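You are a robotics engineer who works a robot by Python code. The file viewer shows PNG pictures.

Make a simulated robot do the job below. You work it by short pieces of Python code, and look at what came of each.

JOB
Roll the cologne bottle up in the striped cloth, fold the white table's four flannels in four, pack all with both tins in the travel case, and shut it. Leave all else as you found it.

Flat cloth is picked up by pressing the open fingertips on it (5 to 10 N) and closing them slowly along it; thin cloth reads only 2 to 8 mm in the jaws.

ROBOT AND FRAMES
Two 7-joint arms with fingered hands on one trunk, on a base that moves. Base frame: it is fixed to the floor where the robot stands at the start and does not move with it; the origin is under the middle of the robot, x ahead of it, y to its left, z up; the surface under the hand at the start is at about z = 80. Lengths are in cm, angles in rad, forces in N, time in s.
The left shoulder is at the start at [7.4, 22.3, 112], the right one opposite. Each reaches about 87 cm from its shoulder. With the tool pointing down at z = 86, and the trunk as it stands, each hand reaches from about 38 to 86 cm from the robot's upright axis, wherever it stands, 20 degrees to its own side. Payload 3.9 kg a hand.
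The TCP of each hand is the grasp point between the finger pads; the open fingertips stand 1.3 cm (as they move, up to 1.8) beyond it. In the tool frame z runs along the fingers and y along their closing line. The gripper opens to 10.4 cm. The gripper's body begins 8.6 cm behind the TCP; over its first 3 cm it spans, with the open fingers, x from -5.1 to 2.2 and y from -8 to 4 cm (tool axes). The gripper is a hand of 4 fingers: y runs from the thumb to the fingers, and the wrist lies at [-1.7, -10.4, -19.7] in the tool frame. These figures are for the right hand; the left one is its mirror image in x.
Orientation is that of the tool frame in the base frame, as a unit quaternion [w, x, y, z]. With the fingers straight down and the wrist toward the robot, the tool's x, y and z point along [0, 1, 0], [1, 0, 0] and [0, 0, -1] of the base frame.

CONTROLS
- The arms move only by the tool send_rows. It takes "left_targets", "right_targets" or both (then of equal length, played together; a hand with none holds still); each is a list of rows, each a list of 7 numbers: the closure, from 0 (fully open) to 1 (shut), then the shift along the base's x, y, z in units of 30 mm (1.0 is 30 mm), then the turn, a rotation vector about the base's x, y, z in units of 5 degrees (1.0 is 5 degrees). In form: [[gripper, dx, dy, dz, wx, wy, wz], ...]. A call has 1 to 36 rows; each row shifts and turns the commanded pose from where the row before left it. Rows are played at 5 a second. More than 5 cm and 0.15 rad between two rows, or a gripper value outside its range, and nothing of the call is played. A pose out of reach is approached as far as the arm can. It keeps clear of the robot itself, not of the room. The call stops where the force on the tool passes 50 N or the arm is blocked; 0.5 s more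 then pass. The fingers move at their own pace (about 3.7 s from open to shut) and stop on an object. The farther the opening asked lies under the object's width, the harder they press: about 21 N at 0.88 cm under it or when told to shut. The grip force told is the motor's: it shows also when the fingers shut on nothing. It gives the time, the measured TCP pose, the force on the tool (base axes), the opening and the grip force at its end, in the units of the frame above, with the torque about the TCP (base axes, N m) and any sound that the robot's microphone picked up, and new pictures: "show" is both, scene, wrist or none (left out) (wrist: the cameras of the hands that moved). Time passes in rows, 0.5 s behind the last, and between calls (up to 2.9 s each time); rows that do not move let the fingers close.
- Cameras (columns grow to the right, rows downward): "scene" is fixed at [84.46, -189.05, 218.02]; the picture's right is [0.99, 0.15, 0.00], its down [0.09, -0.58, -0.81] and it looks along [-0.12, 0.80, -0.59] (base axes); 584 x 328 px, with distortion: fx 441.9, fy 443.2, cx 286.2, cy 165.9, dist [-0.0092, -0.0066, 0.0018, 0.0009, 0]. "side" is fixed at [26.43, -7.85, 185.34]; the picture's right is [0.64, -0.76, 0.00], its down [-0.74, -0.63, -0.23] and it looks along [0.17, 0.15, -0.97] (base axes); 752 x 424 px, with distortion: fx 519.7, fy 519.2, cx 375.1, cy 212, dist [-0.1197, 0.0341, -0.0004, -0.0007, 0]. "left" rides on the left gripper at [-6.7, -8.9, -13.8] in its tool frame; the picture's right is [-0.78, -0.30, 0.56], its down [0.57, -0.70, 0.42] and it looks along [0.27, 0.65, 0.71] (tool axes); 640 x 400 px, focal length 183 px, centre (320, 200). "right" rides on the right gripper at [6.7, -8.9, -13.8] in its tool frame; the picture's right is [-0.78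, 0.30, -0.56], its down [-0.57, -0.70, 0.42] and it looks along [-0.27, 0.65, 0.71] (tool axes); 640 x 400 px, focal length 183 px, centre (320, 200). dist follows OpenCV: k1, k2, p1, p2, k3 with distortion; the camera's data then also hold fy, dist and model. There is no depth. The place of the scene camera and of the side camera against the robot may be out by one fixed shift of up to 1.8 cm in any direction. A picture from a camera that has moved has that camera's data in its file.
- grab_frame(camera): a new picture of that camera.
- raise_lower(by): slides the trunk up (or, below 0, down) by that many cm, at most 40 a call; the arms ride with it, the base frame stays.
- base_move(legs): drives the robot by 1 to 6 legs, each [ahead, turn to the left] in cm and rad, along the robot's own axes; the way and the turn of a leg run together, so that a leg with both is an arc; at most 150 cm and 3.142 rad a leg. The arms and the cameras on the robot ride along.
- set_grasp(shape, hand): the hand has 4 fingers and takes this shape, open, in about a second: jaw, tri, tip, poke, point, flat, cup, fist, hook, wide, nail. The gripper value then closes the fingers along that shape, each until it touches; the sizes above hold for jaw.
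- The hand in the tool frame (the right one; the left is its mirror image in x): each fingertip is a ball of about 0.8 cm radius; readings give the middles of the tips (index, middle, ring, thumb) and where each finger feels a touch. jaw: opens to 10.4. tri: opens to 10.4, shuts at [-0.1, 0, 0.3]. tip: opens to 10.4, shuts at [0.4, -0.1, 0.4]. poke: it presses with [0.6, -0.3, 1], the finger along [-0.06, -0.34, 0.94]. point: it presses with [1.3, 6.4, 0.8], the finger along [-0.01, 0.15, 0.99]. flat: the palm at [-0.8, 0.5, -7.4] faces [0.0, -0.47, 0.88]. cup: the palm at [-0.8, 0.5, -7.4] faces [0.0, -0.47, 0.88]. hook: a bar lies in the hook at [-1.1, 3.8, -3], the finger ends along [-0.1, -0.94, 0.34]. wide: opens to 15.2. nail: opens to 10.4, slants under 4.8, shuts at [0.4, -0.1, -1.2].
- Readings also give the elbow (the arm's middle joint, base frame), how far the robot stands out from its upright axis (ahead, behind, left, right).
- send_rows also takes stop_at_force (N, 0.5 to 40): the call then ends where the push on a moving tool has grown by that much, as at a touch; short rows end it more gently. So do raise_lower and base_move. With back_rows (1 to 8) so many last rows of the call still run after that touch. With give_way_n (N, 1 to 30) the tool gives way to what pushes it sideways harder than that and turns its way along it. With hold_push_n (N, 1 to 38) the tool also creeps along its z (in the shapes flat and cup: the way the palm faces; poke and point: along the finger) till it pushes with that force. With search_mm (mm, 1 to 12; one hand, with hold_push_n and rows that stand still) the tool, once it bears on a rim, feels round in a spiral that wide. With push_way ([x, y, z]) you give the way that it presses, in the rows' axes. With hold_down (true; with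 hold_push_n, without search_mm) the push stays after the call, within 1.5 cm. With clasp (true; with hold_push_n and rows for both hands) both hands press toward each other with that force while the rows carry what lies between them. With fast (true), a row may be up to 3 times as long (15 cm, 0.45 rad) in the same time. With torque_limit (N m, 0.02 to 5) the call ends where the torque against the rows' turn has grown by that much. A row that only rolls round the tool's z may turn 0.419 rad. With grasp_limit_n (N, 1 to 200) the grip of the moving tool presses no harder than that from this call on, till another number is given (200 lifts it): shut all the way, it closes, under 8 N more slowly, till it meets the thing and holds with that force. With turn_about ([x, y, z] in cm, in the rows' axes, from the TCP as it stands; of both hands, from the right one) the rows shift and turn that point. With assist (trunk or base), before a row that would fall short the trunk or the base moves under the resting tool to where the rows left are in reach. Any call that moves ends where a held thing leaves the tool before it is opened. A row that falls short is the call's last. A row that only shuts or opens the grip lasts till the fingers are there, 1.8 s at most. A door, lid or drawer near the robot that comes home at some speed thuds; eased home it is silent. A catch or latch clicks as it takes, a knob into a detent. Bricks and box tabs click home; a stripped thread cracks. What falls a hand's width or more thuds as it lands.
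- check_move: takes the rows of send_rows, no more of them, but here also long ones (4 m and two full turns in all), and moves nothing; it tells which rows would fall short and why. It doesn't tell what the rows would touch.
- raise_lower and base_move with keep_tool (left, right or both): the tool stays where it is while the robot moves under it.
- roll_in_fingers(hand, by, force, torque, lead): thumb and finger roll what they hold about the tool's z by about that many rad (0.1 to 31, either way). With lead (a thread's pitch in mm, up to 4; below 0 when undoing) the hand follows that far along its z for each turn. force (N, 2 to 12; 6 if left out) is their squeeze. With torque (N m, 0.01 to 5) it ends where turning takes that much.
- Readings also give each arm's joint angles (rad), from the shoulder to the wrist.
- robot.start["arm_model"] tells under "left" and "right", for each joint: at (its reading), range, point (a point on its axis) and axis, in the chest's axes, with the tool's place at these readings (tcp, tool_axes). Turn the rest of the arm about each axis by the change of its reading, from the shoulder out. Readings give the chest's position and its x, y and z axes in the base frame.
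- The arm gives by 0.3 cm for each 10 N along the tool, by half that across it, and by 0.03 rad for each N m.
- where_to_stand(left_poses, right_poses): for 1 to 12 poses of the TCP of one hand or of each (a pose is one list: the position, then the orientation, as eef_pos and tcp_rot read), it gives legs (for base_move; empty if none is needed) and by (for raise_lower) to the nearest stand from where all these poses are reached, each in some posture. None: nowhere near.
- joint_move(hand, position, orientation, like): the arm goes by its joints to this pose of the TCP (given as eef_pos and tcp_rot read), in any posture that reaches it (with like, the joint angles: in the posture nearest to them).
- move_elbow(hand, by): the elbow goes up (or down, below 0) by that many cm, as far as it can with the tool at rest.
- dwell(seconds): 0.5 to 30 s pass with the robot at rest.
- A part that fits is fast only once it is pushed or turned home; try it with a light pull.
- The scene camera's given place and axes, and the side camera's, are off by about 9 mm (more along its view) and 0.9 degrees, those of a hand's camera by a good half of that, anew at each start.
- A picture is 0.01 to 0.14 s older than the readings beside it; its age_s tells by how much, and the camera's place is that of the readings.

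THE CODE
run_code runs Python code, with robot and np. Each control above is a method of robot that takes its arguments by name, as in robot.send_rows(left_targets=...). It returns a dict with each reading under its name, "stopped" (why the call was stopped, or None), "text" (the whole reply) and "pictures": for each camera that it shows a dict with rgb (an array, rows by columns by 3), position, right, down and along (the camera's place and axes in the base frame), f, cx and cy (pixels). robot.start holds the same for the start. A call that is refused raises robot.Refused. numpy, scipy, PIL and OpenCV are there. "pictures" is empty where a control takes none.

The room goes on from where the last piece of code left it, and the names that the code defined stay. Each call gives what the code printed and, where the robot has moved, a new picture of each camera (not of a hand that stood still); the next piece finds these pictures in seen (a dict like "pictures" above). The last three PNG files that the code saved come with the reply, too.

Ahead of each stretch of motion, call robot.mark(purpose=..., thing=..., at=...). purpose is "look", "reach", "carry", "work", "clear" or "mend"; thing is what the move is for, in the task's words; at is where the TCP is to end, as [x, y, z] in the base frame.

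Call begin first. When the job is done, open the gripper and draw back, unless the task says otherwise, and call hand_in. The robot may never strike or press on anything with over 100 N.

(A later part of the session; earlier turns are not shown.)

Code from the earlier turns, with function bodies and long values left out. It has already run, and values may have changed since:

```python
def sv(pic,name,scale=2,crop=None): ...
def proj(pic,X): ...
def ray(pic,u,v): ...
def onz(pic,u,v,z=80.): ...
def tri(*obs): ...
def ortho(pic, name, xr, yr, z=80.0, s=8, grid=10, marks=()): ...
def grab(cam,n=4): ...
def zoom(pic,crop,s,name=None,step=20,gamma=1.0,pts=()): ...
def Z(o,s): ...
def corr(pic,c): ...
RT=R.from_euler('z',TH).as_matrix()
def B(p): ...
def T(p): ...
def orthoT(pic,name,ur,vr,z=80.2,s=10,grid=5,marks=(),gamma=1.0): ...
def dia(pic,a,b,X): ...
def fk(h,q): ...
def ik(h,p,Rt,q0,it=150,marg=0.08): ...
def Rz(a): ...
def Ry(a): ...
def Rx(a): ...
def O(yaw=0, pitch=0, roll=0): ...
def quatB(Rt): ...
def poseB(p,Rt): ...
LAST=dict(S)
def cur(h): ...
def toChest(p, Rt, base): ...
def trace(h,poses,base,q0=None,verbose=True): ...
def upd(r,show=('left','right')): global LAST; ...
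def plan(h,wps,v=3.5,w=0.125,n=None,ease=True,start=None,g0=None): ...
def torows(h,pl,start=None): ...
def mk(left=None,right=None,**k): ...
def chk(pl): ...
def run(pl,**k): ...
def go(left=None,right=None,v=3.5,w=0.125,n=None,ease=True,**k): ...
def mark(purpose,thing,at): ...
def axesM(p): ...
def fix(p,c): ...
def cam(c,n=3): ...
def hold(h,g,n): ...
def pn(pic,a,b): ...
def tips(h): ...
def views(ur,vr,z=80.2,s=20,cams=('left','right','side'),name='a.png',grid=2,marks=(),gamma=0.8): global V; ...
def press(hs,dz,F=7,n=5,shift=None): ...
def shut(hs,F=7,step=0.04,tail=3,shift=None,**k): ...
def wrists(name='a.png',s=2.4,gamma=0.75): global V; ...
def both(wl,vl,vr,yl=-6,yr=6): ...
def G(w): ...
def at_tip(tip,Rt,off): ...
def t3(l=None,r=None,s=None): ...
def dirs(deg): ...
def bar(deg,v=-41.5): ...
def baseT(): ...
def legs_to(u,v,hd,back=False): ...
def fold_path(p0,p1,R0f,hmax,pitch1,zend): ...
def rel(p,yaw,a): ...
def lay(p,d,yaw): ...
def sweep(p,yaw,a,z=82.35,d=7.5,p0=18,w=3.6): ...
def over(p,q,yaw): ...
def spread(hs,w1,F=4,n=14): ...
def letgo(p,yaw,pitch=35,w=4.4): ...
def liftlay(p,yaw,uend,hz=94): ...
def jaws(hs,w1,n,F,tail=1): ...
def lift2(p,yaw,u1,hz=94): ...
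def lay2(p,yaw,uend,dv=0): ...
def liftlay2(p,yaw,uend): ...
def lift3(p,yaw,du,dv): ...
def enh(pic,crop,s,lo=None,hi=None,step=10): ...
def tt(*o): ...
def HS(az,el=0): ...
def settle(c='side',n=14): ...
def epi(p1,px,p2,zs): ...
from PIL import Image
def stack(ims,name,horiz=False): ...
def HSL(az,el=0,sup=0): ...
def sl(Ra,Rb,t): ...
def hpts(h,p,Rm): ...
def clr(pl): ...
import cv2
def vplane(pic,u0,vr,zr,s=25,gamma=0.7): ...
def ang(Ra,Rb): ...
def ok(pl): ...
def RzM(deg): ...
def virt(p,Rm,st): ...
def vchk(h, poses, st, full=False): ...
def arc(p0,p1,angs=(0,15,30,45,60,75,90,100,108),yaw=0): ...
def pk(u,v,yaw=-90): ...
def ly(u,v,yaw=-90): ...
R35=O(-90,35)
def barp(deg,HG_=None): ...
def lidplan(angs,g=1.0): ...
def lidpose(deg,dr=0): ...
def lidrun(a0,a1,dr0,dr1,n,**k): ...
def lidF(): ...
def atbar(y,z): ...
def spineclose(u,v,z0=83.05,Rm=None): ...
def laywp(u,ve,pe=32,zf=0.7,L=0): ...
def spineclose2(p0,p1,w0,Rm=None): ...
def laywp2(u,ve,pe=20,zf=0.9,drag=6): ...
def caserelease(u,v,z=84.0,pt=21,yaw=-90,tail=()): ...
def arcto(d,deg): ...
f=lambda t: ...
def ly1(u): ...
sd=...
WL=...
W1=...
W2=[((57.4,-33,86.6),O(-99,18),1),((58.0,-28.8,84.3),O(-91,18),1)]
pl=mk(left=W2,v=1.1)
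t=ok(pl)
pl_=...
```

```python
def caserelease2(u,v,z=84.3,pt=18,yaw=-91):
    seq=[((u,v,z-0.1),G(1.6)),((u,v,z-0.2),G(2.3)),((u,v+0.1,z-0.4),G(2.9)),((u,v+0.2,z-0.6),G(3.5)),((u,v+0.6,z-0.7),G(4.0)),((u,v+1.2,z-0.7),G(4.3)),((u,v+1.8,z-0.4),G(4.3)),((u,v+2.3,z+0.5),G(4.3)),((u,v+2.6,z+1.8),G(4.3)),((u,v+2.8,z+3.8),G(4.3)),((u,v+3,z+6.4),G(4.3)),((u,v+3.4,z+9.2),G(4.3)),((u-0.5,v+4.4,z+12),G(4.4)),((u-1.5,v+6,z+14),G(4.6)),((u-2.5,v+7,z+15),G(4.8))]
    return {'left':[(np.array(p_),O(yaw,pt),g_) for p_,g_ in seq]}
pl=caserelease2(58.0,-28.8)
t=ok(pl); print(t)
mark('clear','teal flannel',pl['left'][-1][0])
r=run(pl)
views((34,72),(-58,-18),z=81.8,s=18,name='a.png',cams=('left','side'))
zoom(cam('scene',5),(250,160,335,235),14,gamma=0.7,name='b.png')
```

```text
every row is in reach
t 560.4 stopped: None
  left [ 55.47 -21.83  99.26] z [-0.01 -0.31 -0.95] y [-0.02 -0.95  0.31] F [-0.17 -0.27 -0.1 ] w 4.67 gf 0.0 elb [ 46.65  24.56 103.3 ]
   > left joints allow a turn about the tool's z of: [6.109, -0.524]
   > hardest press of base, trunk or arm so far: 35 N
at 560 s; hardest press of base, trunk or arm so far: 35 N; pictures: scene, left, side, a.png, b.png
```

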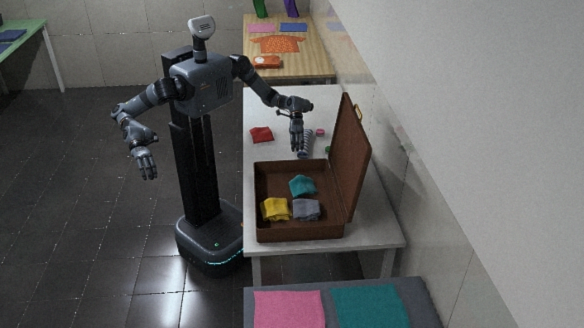

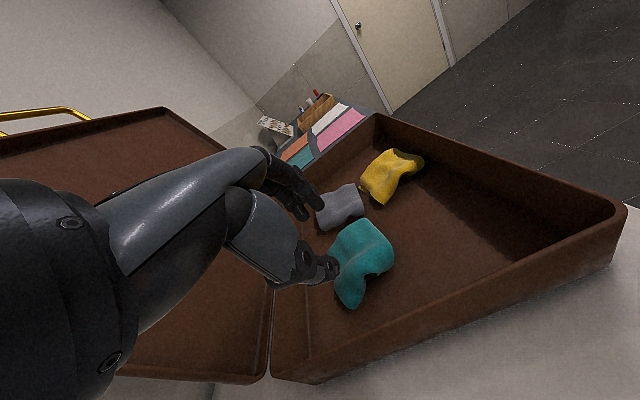

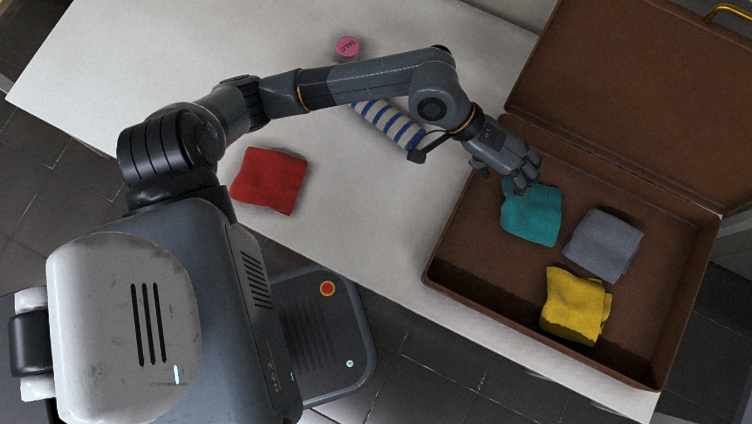

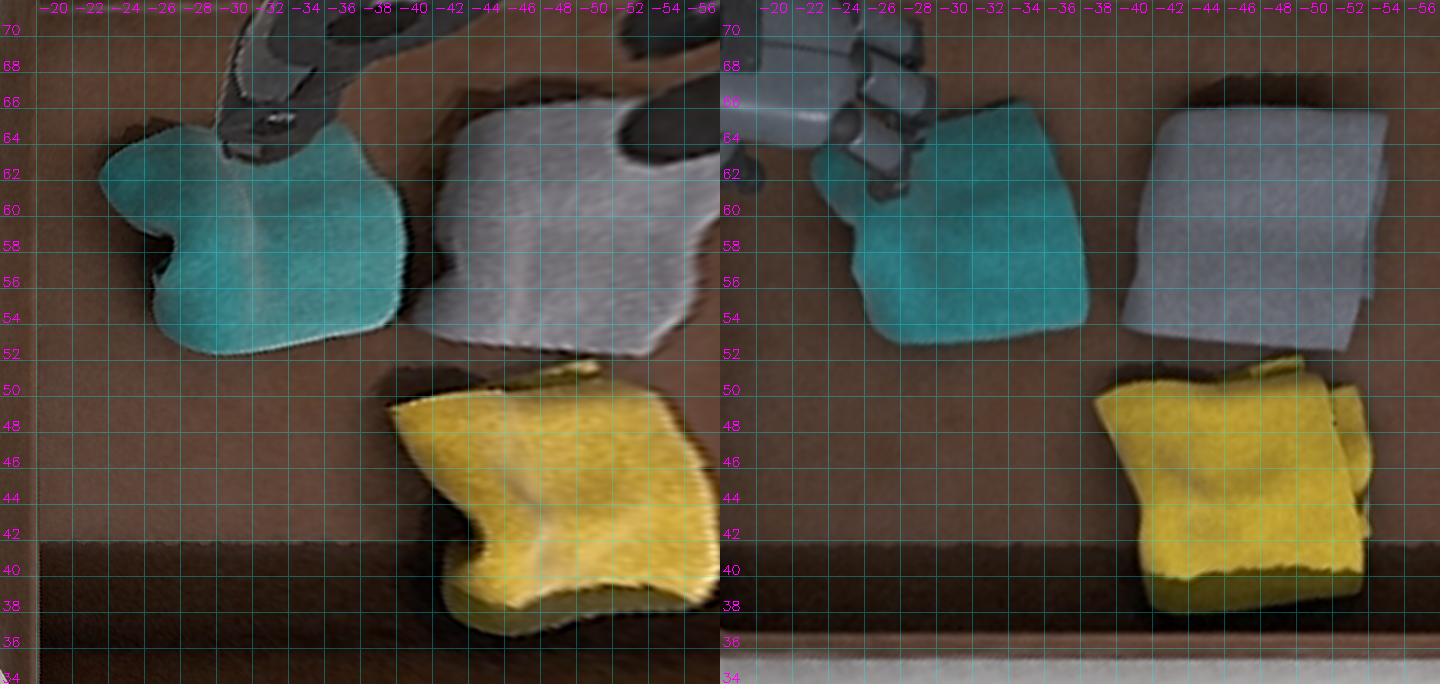

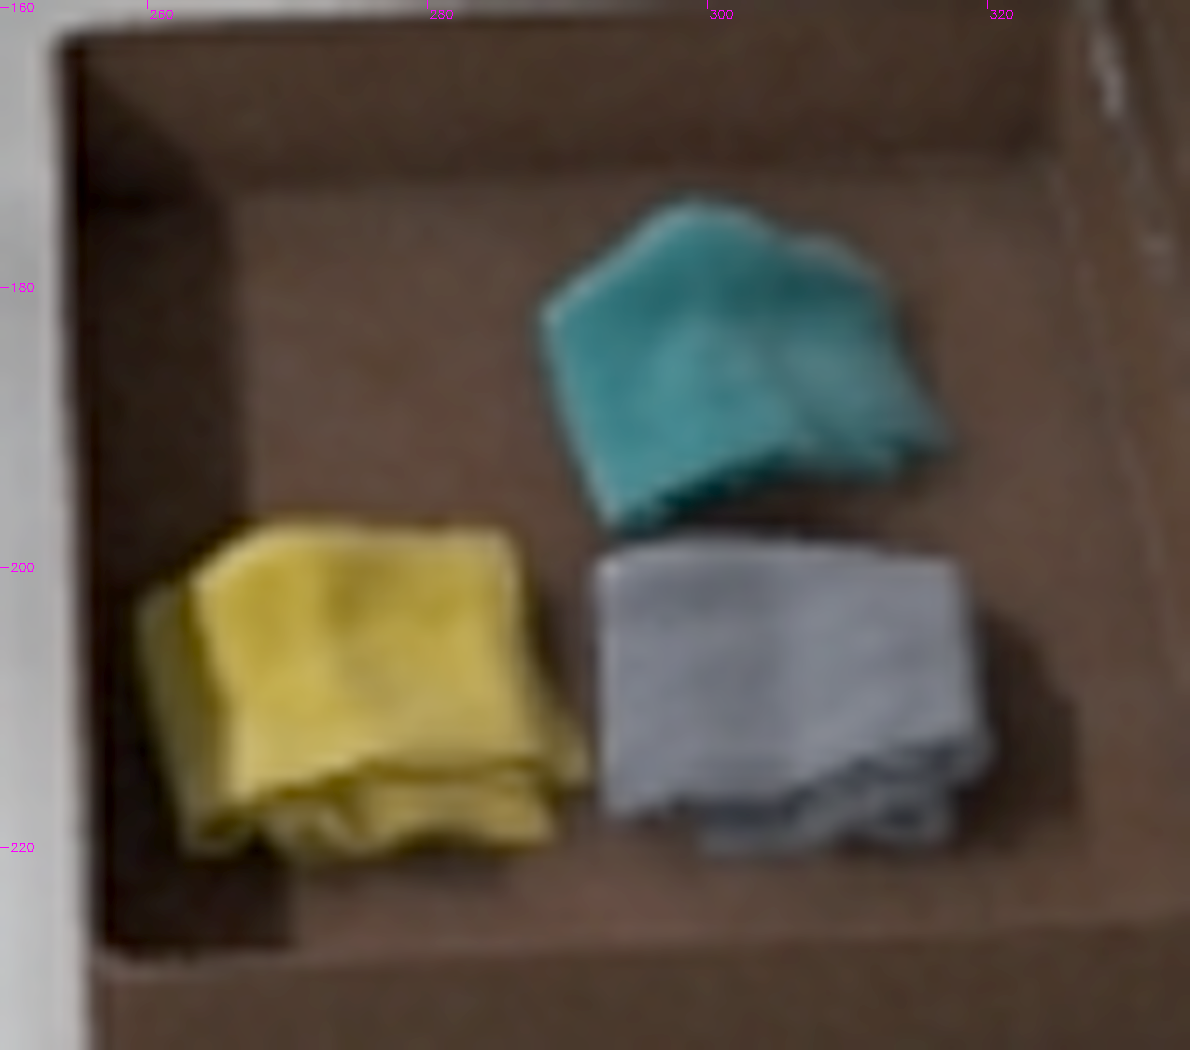

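```python
import inspect
S_=cam('side'); Sc=cam('scene')
zoom(S_,(0,0,752,424),2,name='a.png',step=40)
zoom(Sc,(0,0,584,328),2.5,name='b.png',step=40)
print(baseT(),cur('left')[0],cur('right')[0])
```

```text
(8.849468401619811, 8.40805619681104, -45.77583929351085, 126.35) [ 55.47 -21.83  99.26] [ -5.57 -54.98 110.12]
at 560 s; hardest press of base, trunk or arm so far: 35 N; pictures: a.png, b.png
```

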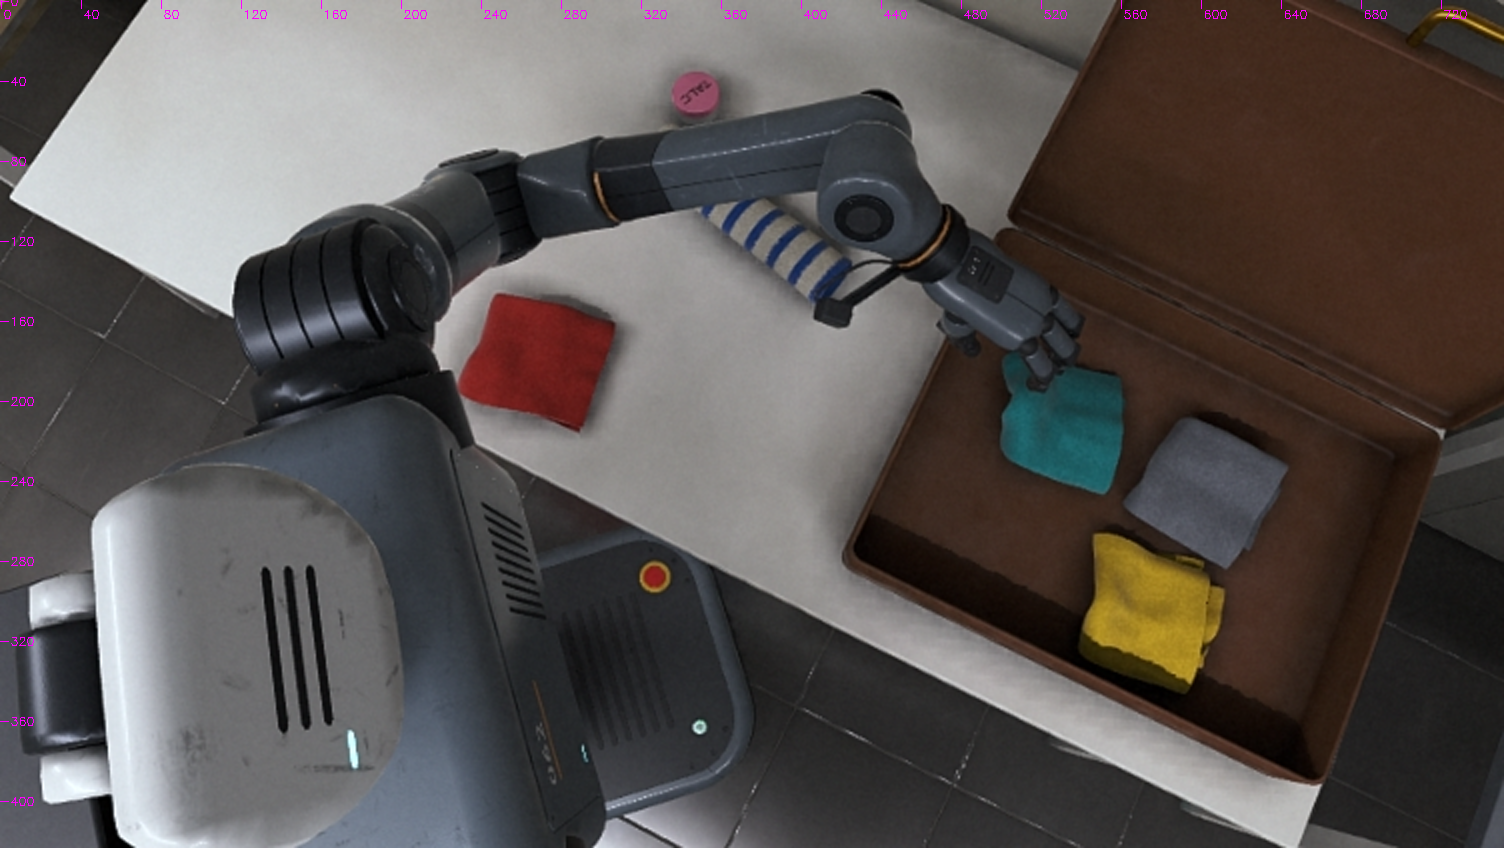

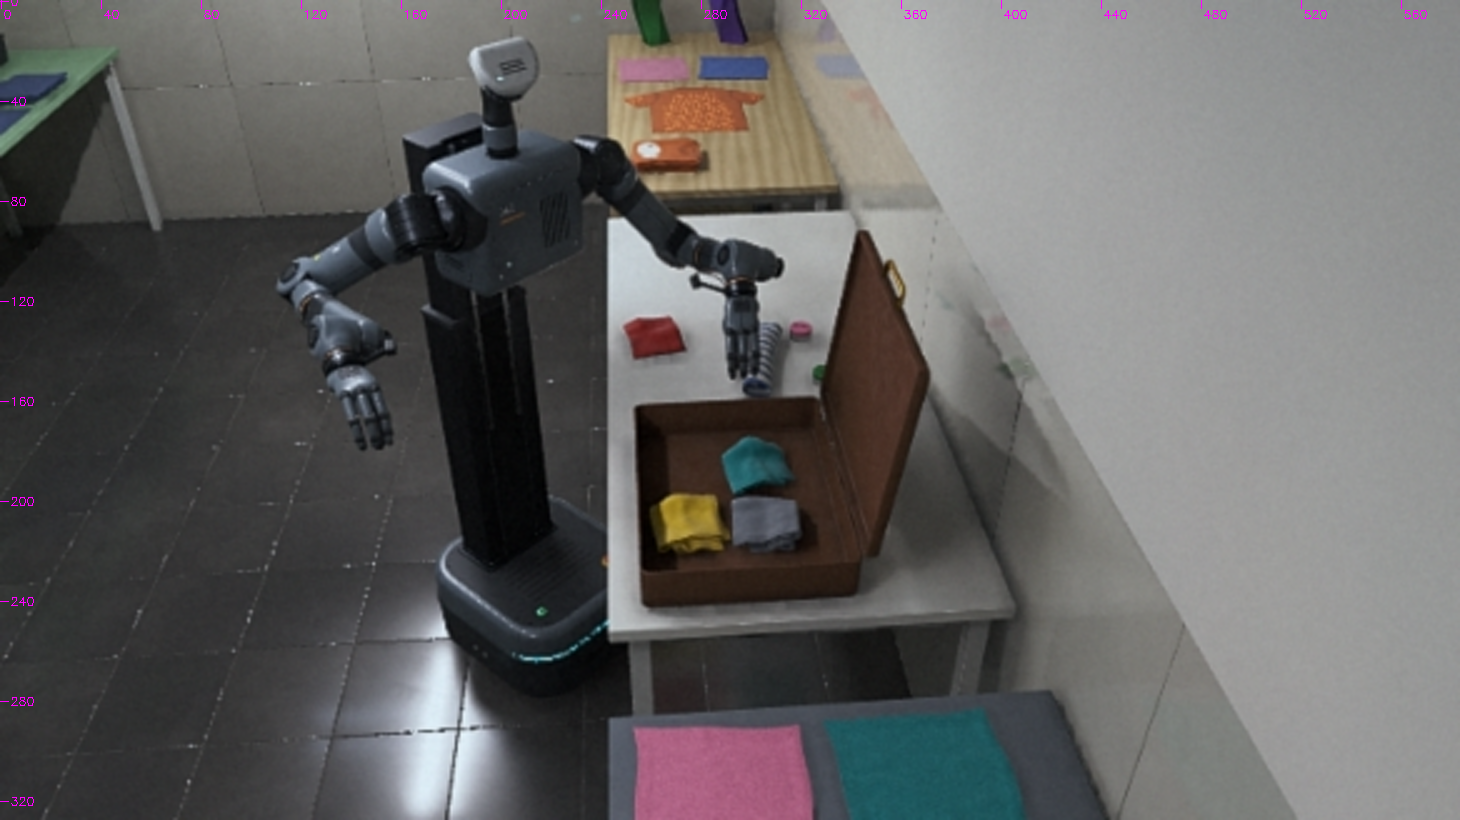

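```python
L_=cam('left')
a=zoom(L_,(100,60,540,400),3,None,40,0.75)
b=zoom(Sc,(250,150,340,240),8,None,10,0.8)
c=zoom(S_,(480,160,660,360),4,None,20,0.8)
Image.fromarray(a).save('a.png'); stack([b,c],'b.png',True)
```

```text
at 560 s; hardest press of base, trunk or arm so far: 35 N; pictures: a.png, b.png
```

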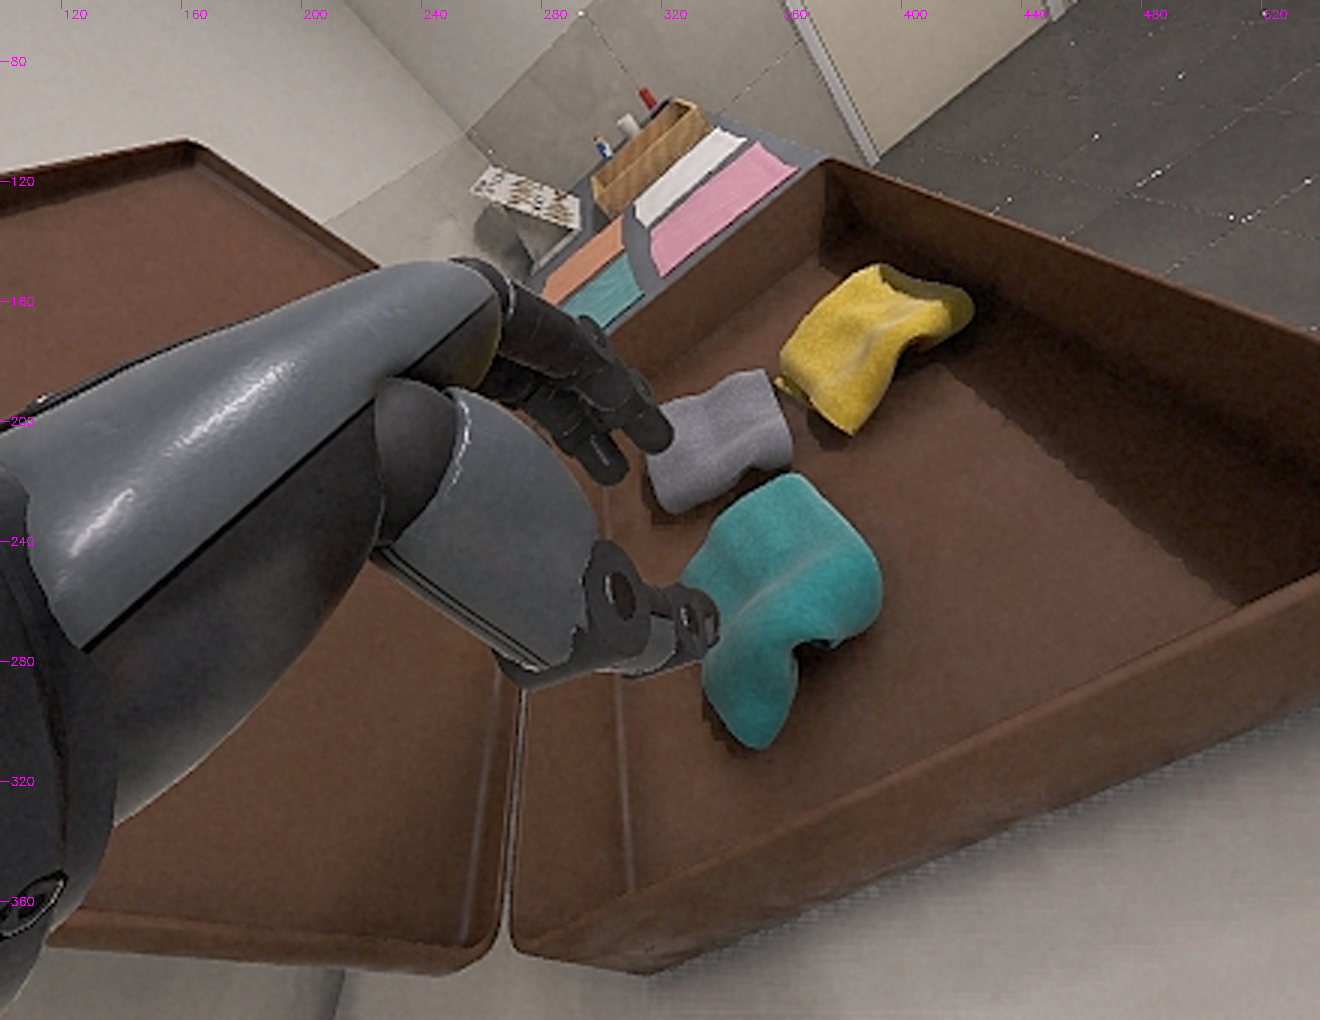

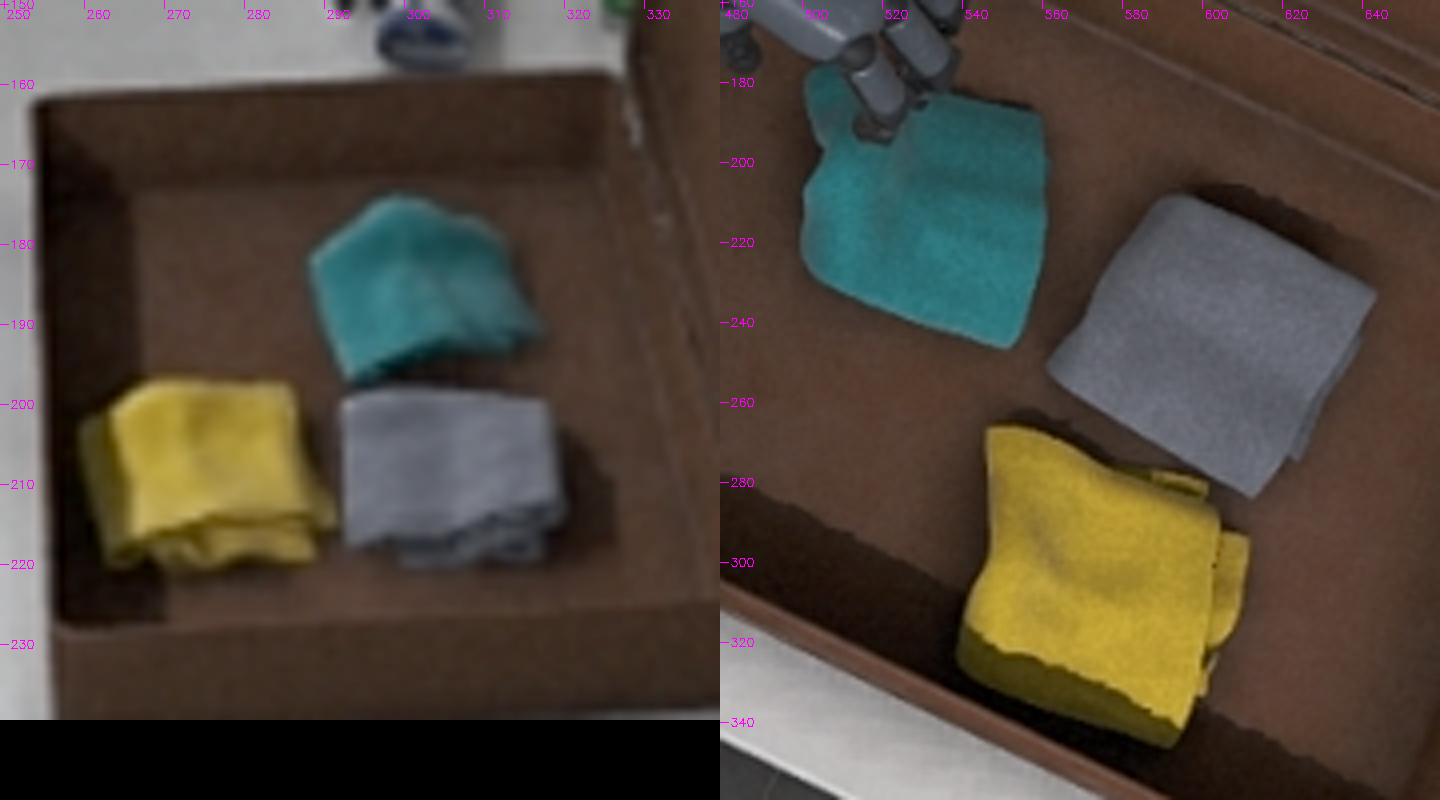

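```python
def masks(pic):
    hsv=cv2.cvtColor(pic['rgb'],cv2.COLOR_RGB2HSV).astype(int);H_,S__,V_=hsv[...,0],hsv[...,1],hsv[...,2]
    return dict(teal=(H_>80)&(H_<100)&(S__>90)&(V_>45),yellow=(H_>18)&(H_<35)&(S__>150)&(V_>45),red=((H_<5)|(H_>172))&(S__>170)&(V_>70),grey=(H_>100)&(H_<135)&(S__<70)&(V_>70))
im=orthoT(S_,None,(34,74),(-68,-14),82.3,18,2,(),0.8)
im2=orthoT(S_,None,(30,54),(8,34),81.5,18,2,(),0.8)
stack([im,im2],'a.png',True)
# visual hull of teal
us=np.arange(50,70,0.4);vs=np.arange(-41,-20,0.4);zs=np.arange(80.8,89,0.3)
UU,VV,ZZ=np.meshgrid(us,vs,zs,indexing='ij');P_=np.c_[UU.ravel(),VV.ravel(),ZZ.ravel()]
PB=np.array([B(p) for p in P_])
```

```text
at 560 s; hardest press of base, trunk or arm so far: 35 N; pictures: a.png
```

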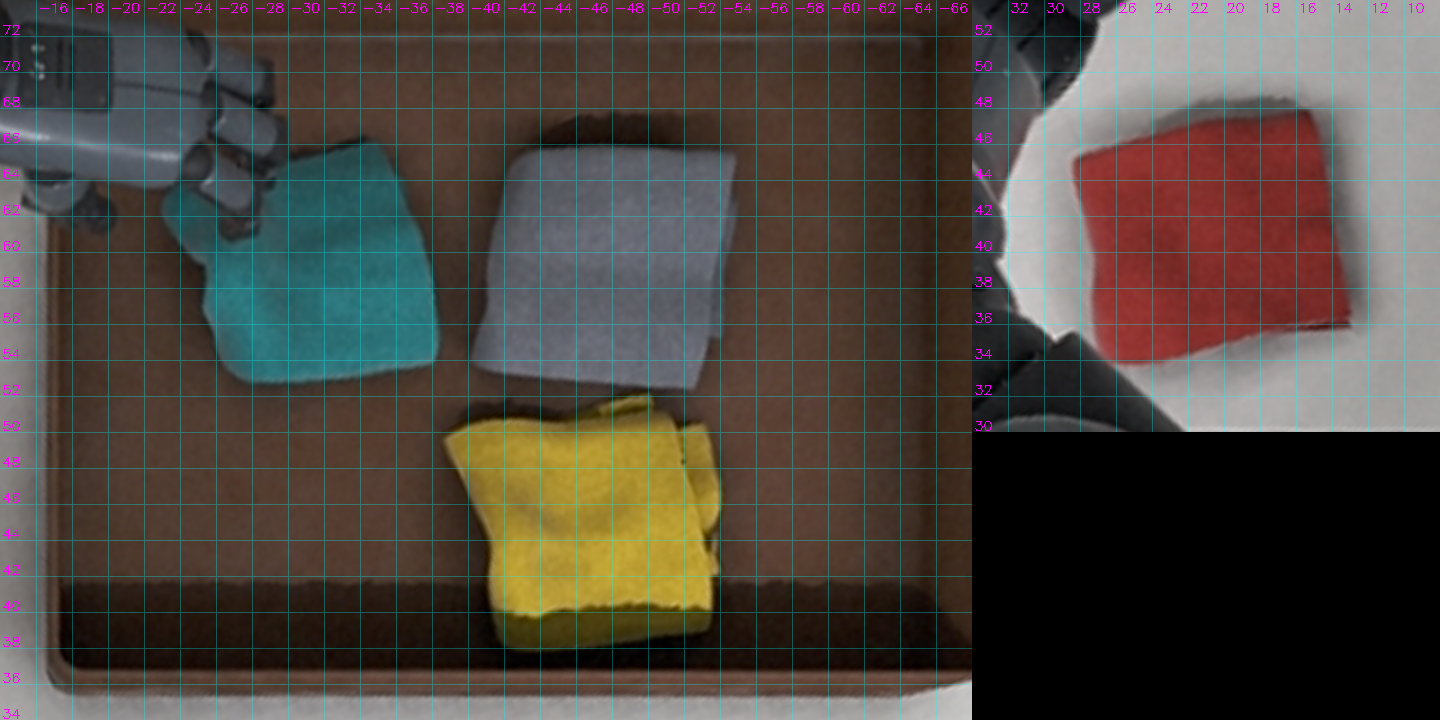

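```python
def hull(col,ur,vr,pics,occl=()):
    us=np.arange(*ur,0.4);vs=np.arange(*vr,0.4);zs=np.arange(80.8,90,0.3)
    UU,VV,ZZ=np.meshgrid(us,vs,zs,indexing='ij');P_=np.c_[UU.ravel(),VV.ravel(),ZZ.ravel()]
    PB=P_@RT.T+(B([0,0,0]))
    okm=np.ones(len(P_),bool)
    for k,pic in enumerate(pics):
        m=masks(pic)[col].astype(np.uint8); m=cv2.morphologyEx(m,cv2.MORPH_CLOSE,np.ones((3,3),np.uint8))
        for kk,(x0,y0,x1,y1) in occl:
            if kk==k: m[y0:y1,x0:x1]=1
        q=np.round(proj(pic,PB)).astype(int); q[:,0]=q[:,0].clip(0,m.shape[1]-1); q[:,1]=q[:,1].clip(0,m.shape[0]-1)
        okm&=m[q[:,1],q[:,0]]>0
    Hh=np.where(okm.reshape(UU.shape),ZZ,80).max(2)
    return us,vs,Hh
print(np.allclose(np.array([1,2,3.])@RT.T+B([0,0,0]),B([1,2,3.])))
us,vs,Hh=hull('teal',(51,68),(-40,-21),[S_,Sc,L_],occl=[(0,(505,165,540,195)),(2,(320,250,340,280))])
np.set_printoptions(linewidth=220)
print('   ',np.round(vs[::-3],0))
for i in range(len(us)-1,-1,-3): print('%.0f'%us[i],np.round(Hh[i,::-3]-80.6,1).clip(0))
```

```text
True
    [-21. -22. -24. -25. -26. -27. -28. -30. -31. -32. -33. -34. -36. -37. -38. -39.]
68 [0. 0. 0. 0. 0. 0. 0. 0. 0. 0. 0. 0. 0. 0. 0. 0.]
67 [0. 0. 0. 0. 0. 0. 0. 0. 0. 0. 0. 0. 0. 0. 0. 0.]
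65 [0.  0.  0.  0.  0.  0.  0.  0.  0.  0.8 0.  0.  0.  0.  0.  0. ]
64 [0.  0.  0.  0.  0.8 1.1 1.1 2.6 3.8 4.7 3.5 4.1 2.3 0.  0.  0. ]
63 [0.  0.  0.  1.7 2.6 2.9 3.8 4.7 5.6 6.5 5.6 3.8 2.9 0.  0.  0. ]
62 [0.  0.  1.4 1.7 2.6 3.5 4.4 5.3 6.2 6.2 5.3 4.1 3.2 0.  0.  0. ]
61 [0.  0.  0.  3.2 3.5 4.4 5.3 6.2 7.1 6.5 5.3 4.7 4.1 3.2 0.  0. ]
59 [0.  0.  0.  3.8 4.7 5.  5.9 6.8 7.7 7.1 6.2 5.6 4.7 4.1 0.  0. ]
58 [0.  0.  0.  0.  4.7 5.6 6.5 7.4 8.3 8.  7.1 6.2 5.  4.1 0.  0. ]
57 [0.  0.  0.  0.  0.  5.  5.9 6.8 8.3 8.3 7.4 6.5 5.3 4.4 2.6 0. ]
56 [0.  0.  0.  0.  2.9 3.8 5.6 6.5 7.4 8.3 7.4 6.5 5.  4.1 2.9 0. ]
55 [0.  0.  0.  0.  0.  2.6 3.8 4.7 6.2 7.1 7.4 6.2 5.3 3.8 2.9 0. ]
53 [0.  0.  0.  0.  0.  2.3 3.2 4.1 5.  5.9 6.8 5.  3.5 0.  0.  0. ]
52 [0. 0. 0. 0. 0. 0. 0. 0. 0. 0. 0. 0. 0. 0. 0. 0.]
51 [0. 0. 0. 0. 0. 0. 0. 0. 0. 0. 0. 0. 0. 0. 0. 0.]
at 560 s; hardest press of base, trunk or arm so far: 35 N; pictures: none, as the robot has not moved
```

```python
Rp=O(-90,10)
pl=mk(left=[((56.6,-27.2,92),Rp,G(1.6)),((56.8,-28,88),Rp,G(1.3))],v=3.0)
p_=[(np.array((56.8,-28,z)),Rp,G(1.3)) for z in (87,86,85,84.2,83.5,83.0,82.7)]
print(ok({'left':pl['left']+p_}))
trace('left',[((56.8,-28,88),Rp),((56.8,-28,82.7),Rp)],baseT())
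```

```text
every row is in reach
left [ 56.8 -28.   88. ] e0.000 [ 0.36  0.53 -0.36  1.46 -2.13  0.89  2.59] elb [ 48.24  18.41 103.72] wr [ 58.47 -14.3  105.54]
left [ 56.8 -28.   82.7] e0.000 [ 0.37  0.54 -0.46  1.33 -2.04  0.74  2.5 ] elb [ 48.23  18.25 103.71] wr [ 58.47 -14.3  100.24]
at 560 s; hardest press of base, trunk or arm so far: 35 N; pictures: scene, side
```

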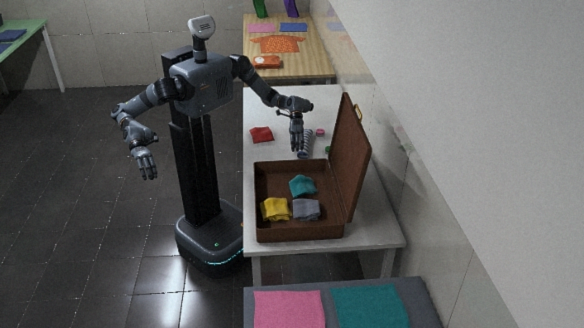

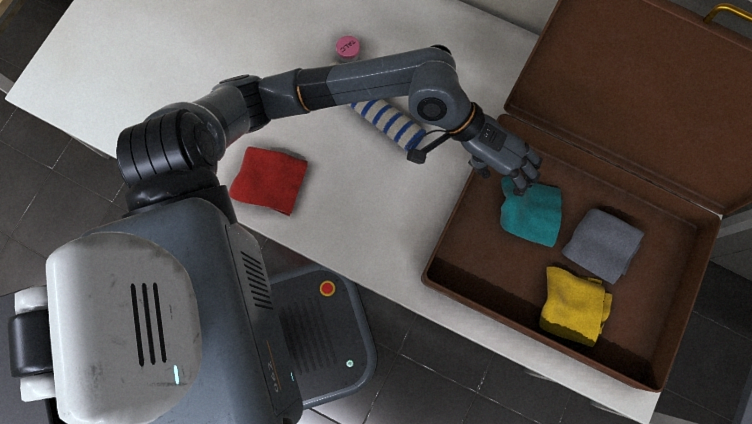

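```python
mark('work','teal flannel',(56.8,-28,82.7))
run(pl)
r=run({'left':p_},stop_at_force=6)
print(LAST.get('left_touch'))
L_=cam('left'); Sc=cam('scene'); S_=cam('side')
a=zoom(L_,(200,150,520,400),4,None,40,0.75)
b=zoom(Sc,(250,150,340,240),8,None,10,0.8)
c=zoom(S_,(480,160,660,360),4,None,20,0.8)
Image.fromarray(a).save('a.png'); stack([b,c],'b.png',True)
```

```text
t 562.7 stopped: None
  left [ 56.74 -28.01  88.02] z [-0.   -0.18 -0.98] y [ 0.   -0.98  0.18] F [-0.1   0.02  0.  ] w 1.28 gf 0.0 elb [ 46.83  17.92 102.6 ]
   > left joints allow a turn about the tool's z of: [6.283, -0.524]
   > hardest press of base, trunk or arm so far: 35 N
t 565.5 stopped: stopped in row 7 (left hand): the force on the tool changed by as much as was asked; the commanded pose now lies on the row's line, as far along as the tool got
  left [ 56.82 -28.02  83.54] z [ 0.   -0.17 -0.98] y [ 0.   -0.98  0.17] F [-0.08  0.95  4.1 ] w 1.47 gf 0.1 elb [ 45.7  17.6 101.9]
   > left joints allow a turn about the tool's z of: [1.92, -0.524]
   > hardest press of base, trunk or arm so far: 35 N
   > stopped in row 7 (left hand): the force on the tool changed by as much as was asked; the commanded pose now lies on the row's line, as far along as the tool got
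[None, None, None, [-0.4, -3.54, 1.26]]
at 566 s; hardest press of base, trunk or arm so far: 35 N; pictures: scene, left, side, a.png, b.png
```

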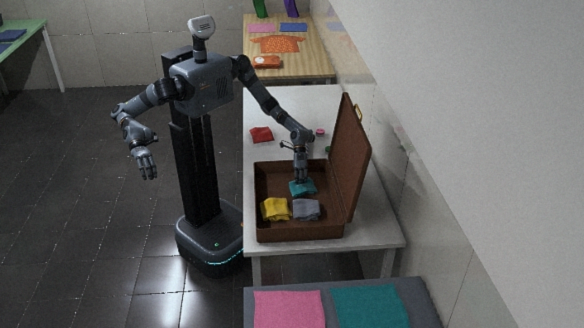

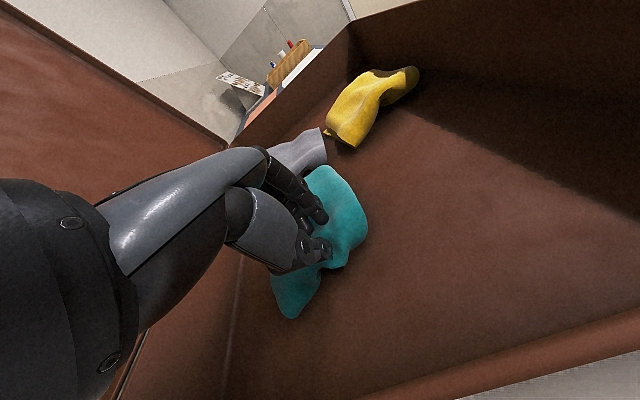

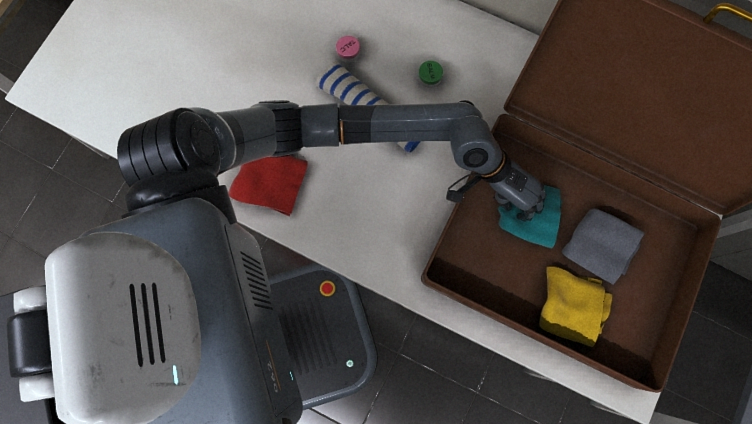

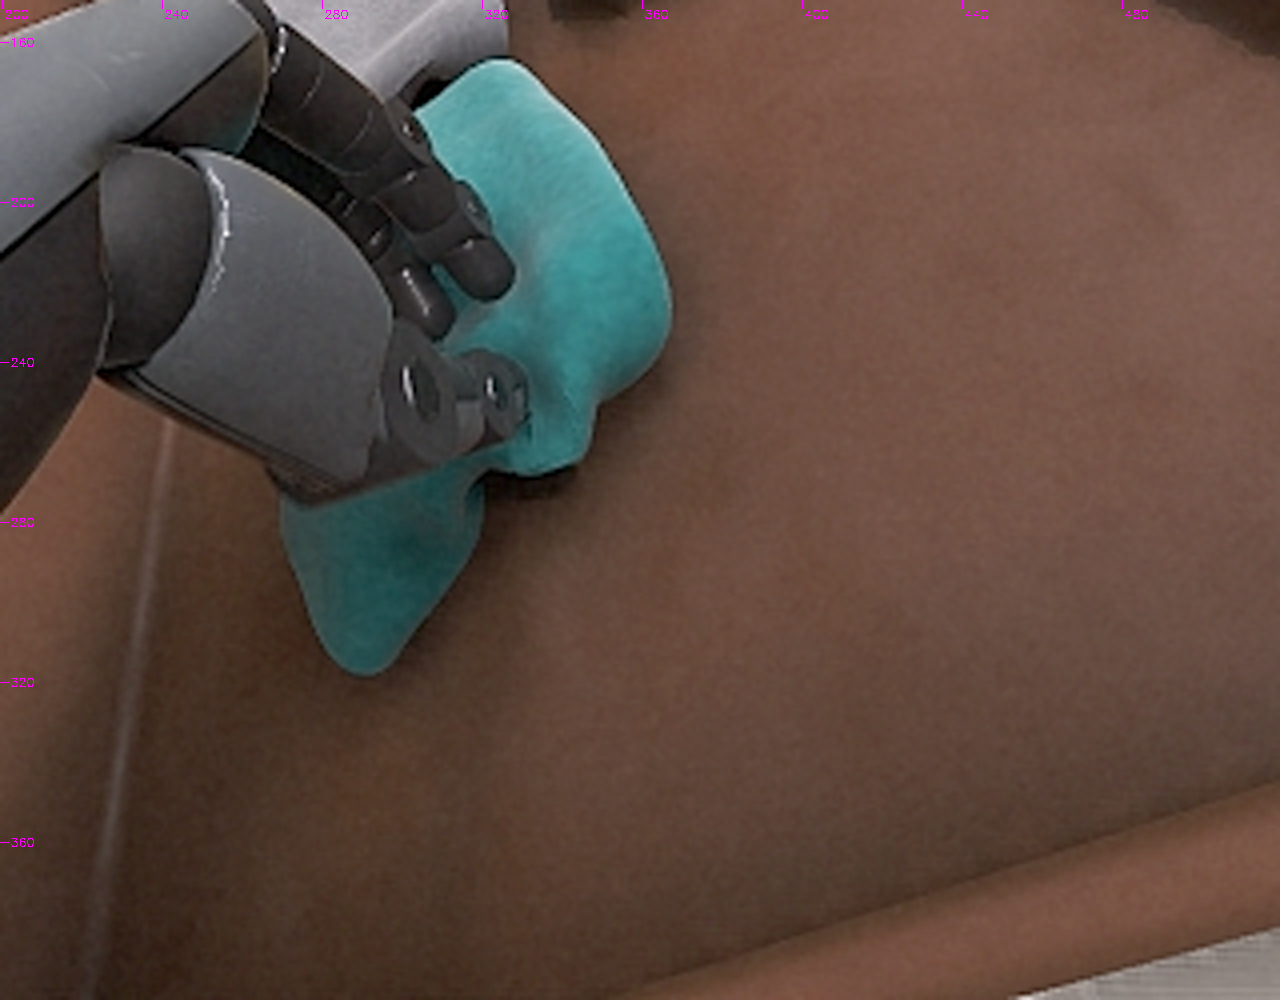

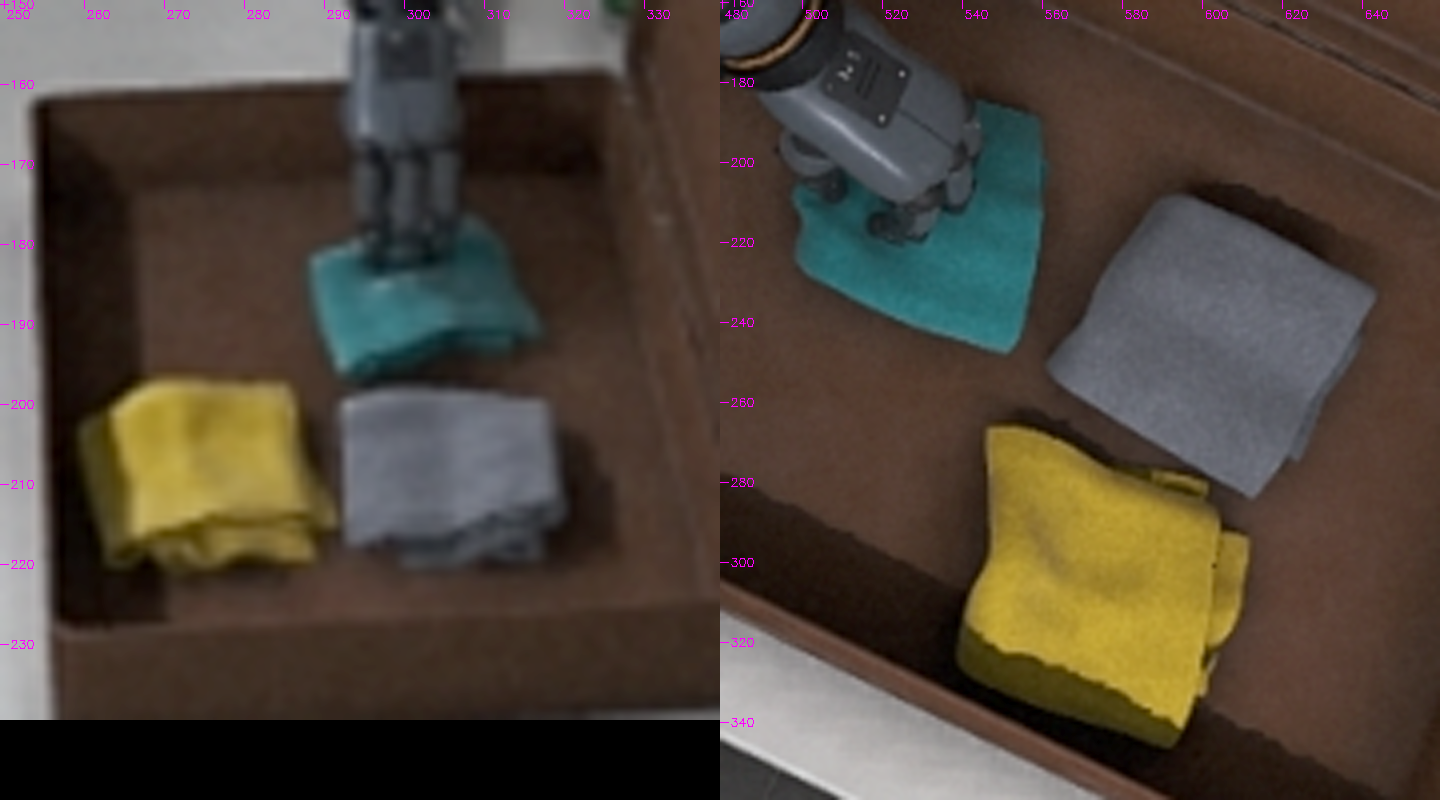

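```python
print(R35 is not None, np.round(R35-O(-90,35),3).max())
b=baseT()
poses=[((56.5,-27,99),O(-90,12)),((50,0,102),O(-86,22)),((40,30,95),O(-84,32)),((38.8,29,86.3),O(-84,35)),((39.3,23.6,83.1),O(-84,35)),((39.5,18,100),O(-84,20))]
print('here',vchk('left',poses,b))
trace('left',poses,b)
for d,deg in ((-6,32),(-4,20),(-3,12),(0,15)):
    st=arcto(d,deg); print(d,deg,np.round(st,1))
    print(vchk('left',[(cur('left')[0]*0+virt((56.5,-27,99),np.eye(3),b)[0],O(-90,12))][:0]+poses[2:],st))
```

```text
True 0.0
here left hand would fall short: row 6 (row 6: the arm would meet the robot's body; short by 11.4 cm and 0.175 rad; another posture of the arm reaches the 
left [ 56.5 -27.   99. ] e0.000 [ 0.35  0.41 -0.09  1.7  -2.26  1.23  2.64] elb [ 46.45  16.62 102.51] wr [ 58.17 -12.7  116.05]
left [ 50   0 102] e0.000 [-0.69  0.51  0.44  2.38 -1.65  1.07  2.25] elb [ 27.67  40.75 106.65] wr [ 50.48  17.12 116.31]
left [40 30 95] e0.000 [-1.03 -0.1   0.96  1.89 -1.21  1.85  1.23] elb [  9.47  33.49 109.63] wr [ 39.65  49.34 106.14]
left [38.8 29.  86.3] e0.000 [-1.   -0.08  0.8   1.65 -1.26  1.78  0.99] elb [ 10.38  33.45 108.67] wr [38.39 48.9  96.41]
left [39.3 23.6 83.1] e0.000 [-0.97 -0.13  0.69  1.69 -1.34  1.67  0.97] elb [ 10.19  31.6  107.63] wr [38.89 43.5  93.21]
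left [ 39.5  18.  100. ] e0.016 [-1.07 -0.31  0.86  2.43 -1.46  1.72  1.54] elb [  6.38  28.2  109.95] wr [ 39.62  34.99 114.51]
-6 32 [  3.7  11.4 -13.8 126.4]
every row is in reach
-4 20 [  5.6  10.8 -25.8 126.4]
every row is in reach
-3 12 [  6.5  10.4 -33.8 126.4]
every row is in reach
0 15 [  8.8   8.4 -30.8 126.4]
every row is in reach
at 566 s; hardest press of base, trunk or arm so far: 35 N; pictures: scene, side
```

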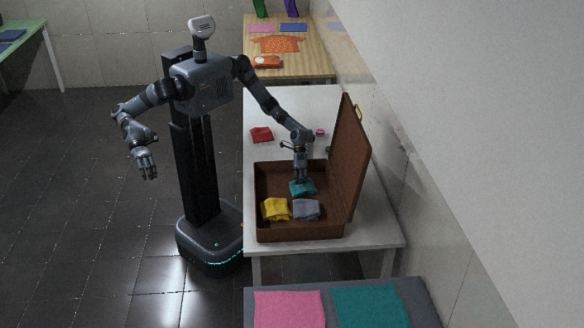

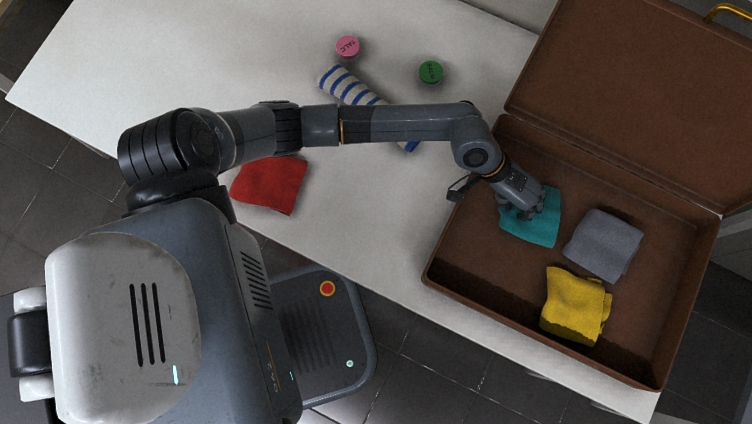

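```python
U=42.6
to_red=[((56.7,-27.6,90),O(-90,10)),((55.5,-22,99),O(-90,14)),((52,0,100),O(-86,22)),((44,24,96),O(-84,32)),((38.8,29,86.3),O(-84,35)),((39.3,23.6,83.1),O(-84,35))]
lift=[((39.8,21.6,86.5),O(-84,33)),((42.5,18.6,93.5),O(-84,28)),((48,10,100),O(-86,20)),((51,-12,101.5),O(-88,18)),((49,-36,101),O(-90,18))]
lay=[((U+4.5,-45.5,96.5),O(-90,18)),((U+4.5,-42.8,93),O(-90,18)),((U+4.5,-41.3,90.7),O(-90,18)),((U-0.7,-40.3,90.1),O(-90,18)),((U-1,-37,88.7),O(-98,18)),((U-0.5,-33,86.6),O(-99,18)),((U,-28.8,84.3),O(-91,18)),((U,-26,88),O(-91,18)),((U,-23,99),O(-91,18))]
print(vchk('left',to_red+lift+lay,b,True)[:900])
_=trace('left',to_red+lift+lay,b)
```

```text
every row is in reach
left fingertips at the last pose, as now bent (base frame): [[46.3, -14.0, 98.9], [48.2, -13.6, 98.9], [50.1, -13.2, 99.3], [46.5, -11.1, 98.1]]
left [ 56.7 -27.6  90. ] e0.000 [ 0.32  0.44 -0.22  1.52 -2.22  1.02  2.56] elb [ 46.09  17.73 102.21] wr [ 58.37 -13.9  107.54]
left [ 55.5 -22.   99. ] e0.000 [ 0.18  0.46 -0.03  1.87 -2.19  1.22  2.61] elb [ 44.51  21.5  101.41] wr [ 57.17  -7.11 115.54]
left [ 52   0 100] e0.000 [-0.65  0.52  0.41  2.29 -1.64  1.05  2.19] elb [ 28.65  40.32 106.17] wr [ 52.48  17.12 114.31]
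left [44 24 96] e0.000 [-0.99 -0.06  0.86  2.02 -1.23  1.69  1.37] elb [ 10.73  33.98 108.73] wr [ 43.65  43.34 107.14]
left [38.8 29.  86.3] e0.000 [-1.01 -0.07  0.79  1.66 -1.25  1.77  0.98] elb [ 10.35  33.66 108.86] wr [38.39 48.9  96.41]
left [39.3 23.6 83.1] e0.000 [-0.98 -0.12  0.67  1.69 -1.32  1.65  0.97] elb [ 10.16  32.02 107.91] wr [38.89 43.5  93.21]
left [39.8 21.6 86.5] e0.000 [-1.   -0.2   0.7   1.86 -1.38  1.65  1.09] elb [  8.83  30.31 108.23] wr [39.43 41.13 97.3 ]
left [42.5 18.6 93.5] e0.000 [-1.   -0.2   0.75  2.15 -1.43  1.62  1.37] elb [  8.77  30.27 108.27] wr [ 42.24  37.12 105.95]
left [ 48  10 100] e0.000 [-0.87  0.17  0.66  2.38 -1.54  1.37  1.9 ] elb [ 17.09  37.59 106.9 ] wr [ 48.51  26.61 114.9 ]
left [ 51.  -12.  101.5] e0.000 [-0.19  0.52  0.15  2.24 -2.04  1.19  2.61] elb [ 38.26  31.35 101.5 ] wr [ 52.11   4.06 116.96]
left [ 49 -36 101] e0.000 [ 0.43  0.17 -0.18  1.67 -2.48  1.15  2.74] elb [ 42.84  10.12 101.68] wr [ 50.67 -19.99 116.46]
left [ 47.1 -45.5  96.5] e0.000 [ 0.64  0.08 -0.3   1.25 -2.52  0.9   2.74] elb [ 43.13   3.75 104.85] wr [ 48.77 -29.49 111.96]
left [ 47.1 -42.8  93. ] e0.000 [ 0.54  0.13 -0.34  1.31 -2.48  0.85  2.72] elb [ 42.94   6.72 103.09] wr [ 48.77 -26.79 108.46]
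left [ 47.1 -41.3  90.7] e0.000 [ 0.49  0.16 -0.37  1.32 -2.45  0.8   2.7 ] elb [ 42.94   8.42 102.34] wr [ 48.77 -25.29 106.16]
left [ 41.9 -40.3  90.1] e0.000 [ 0.37  0.08 -0.39  1.46 -2.61  0.84  2.77] elb [ 39.22   9.53 100.35] wr [ 43.57 -24.29 105.56]
left [ 41.6 -37.   88.7] e0.000 [ 0.38  0.27 -0.51  1.48 -2.32  0.78  2.65] elb [ 43.16  12.79 101.12] wr [ 45.48 -21.38 104.16]
left [ 42.1 -33.   86.6] e0.000 [ 0.3   0.39 -0.55  1.55 -2.22  0.72  2.61] elb [ 44.2   16.82 101.11] wr [ 46.25 -17.45 102.06]
left [ 42.6 -28.8  84.3] e0.000 [ 0.09  0.36 -0.46  1.69 -2.4   0.7   2.67] elb [39.72 21.24 99.16] wr [ 44.55 -12.82  99.76]
left [ 42.6 -26.   88. ] e0.000 [ 0.    0.37 -0.38  1.87 -2.41  0.82  2.68] elb [38.53 23.57 99.06] wr [ 44.55 -10.02 103.46]
left [ 42.6 -23.   99. ] e0.000 [-0.02  0.26 -0.19  2.17 -2.45  1.2   2.72] elb [36.3  22.21 98.25] wr [ 44.55  -7.02 114.46]
at 566 s; hardest press of base, trunk or arm so far: 35 N; pictures: scene, side
```

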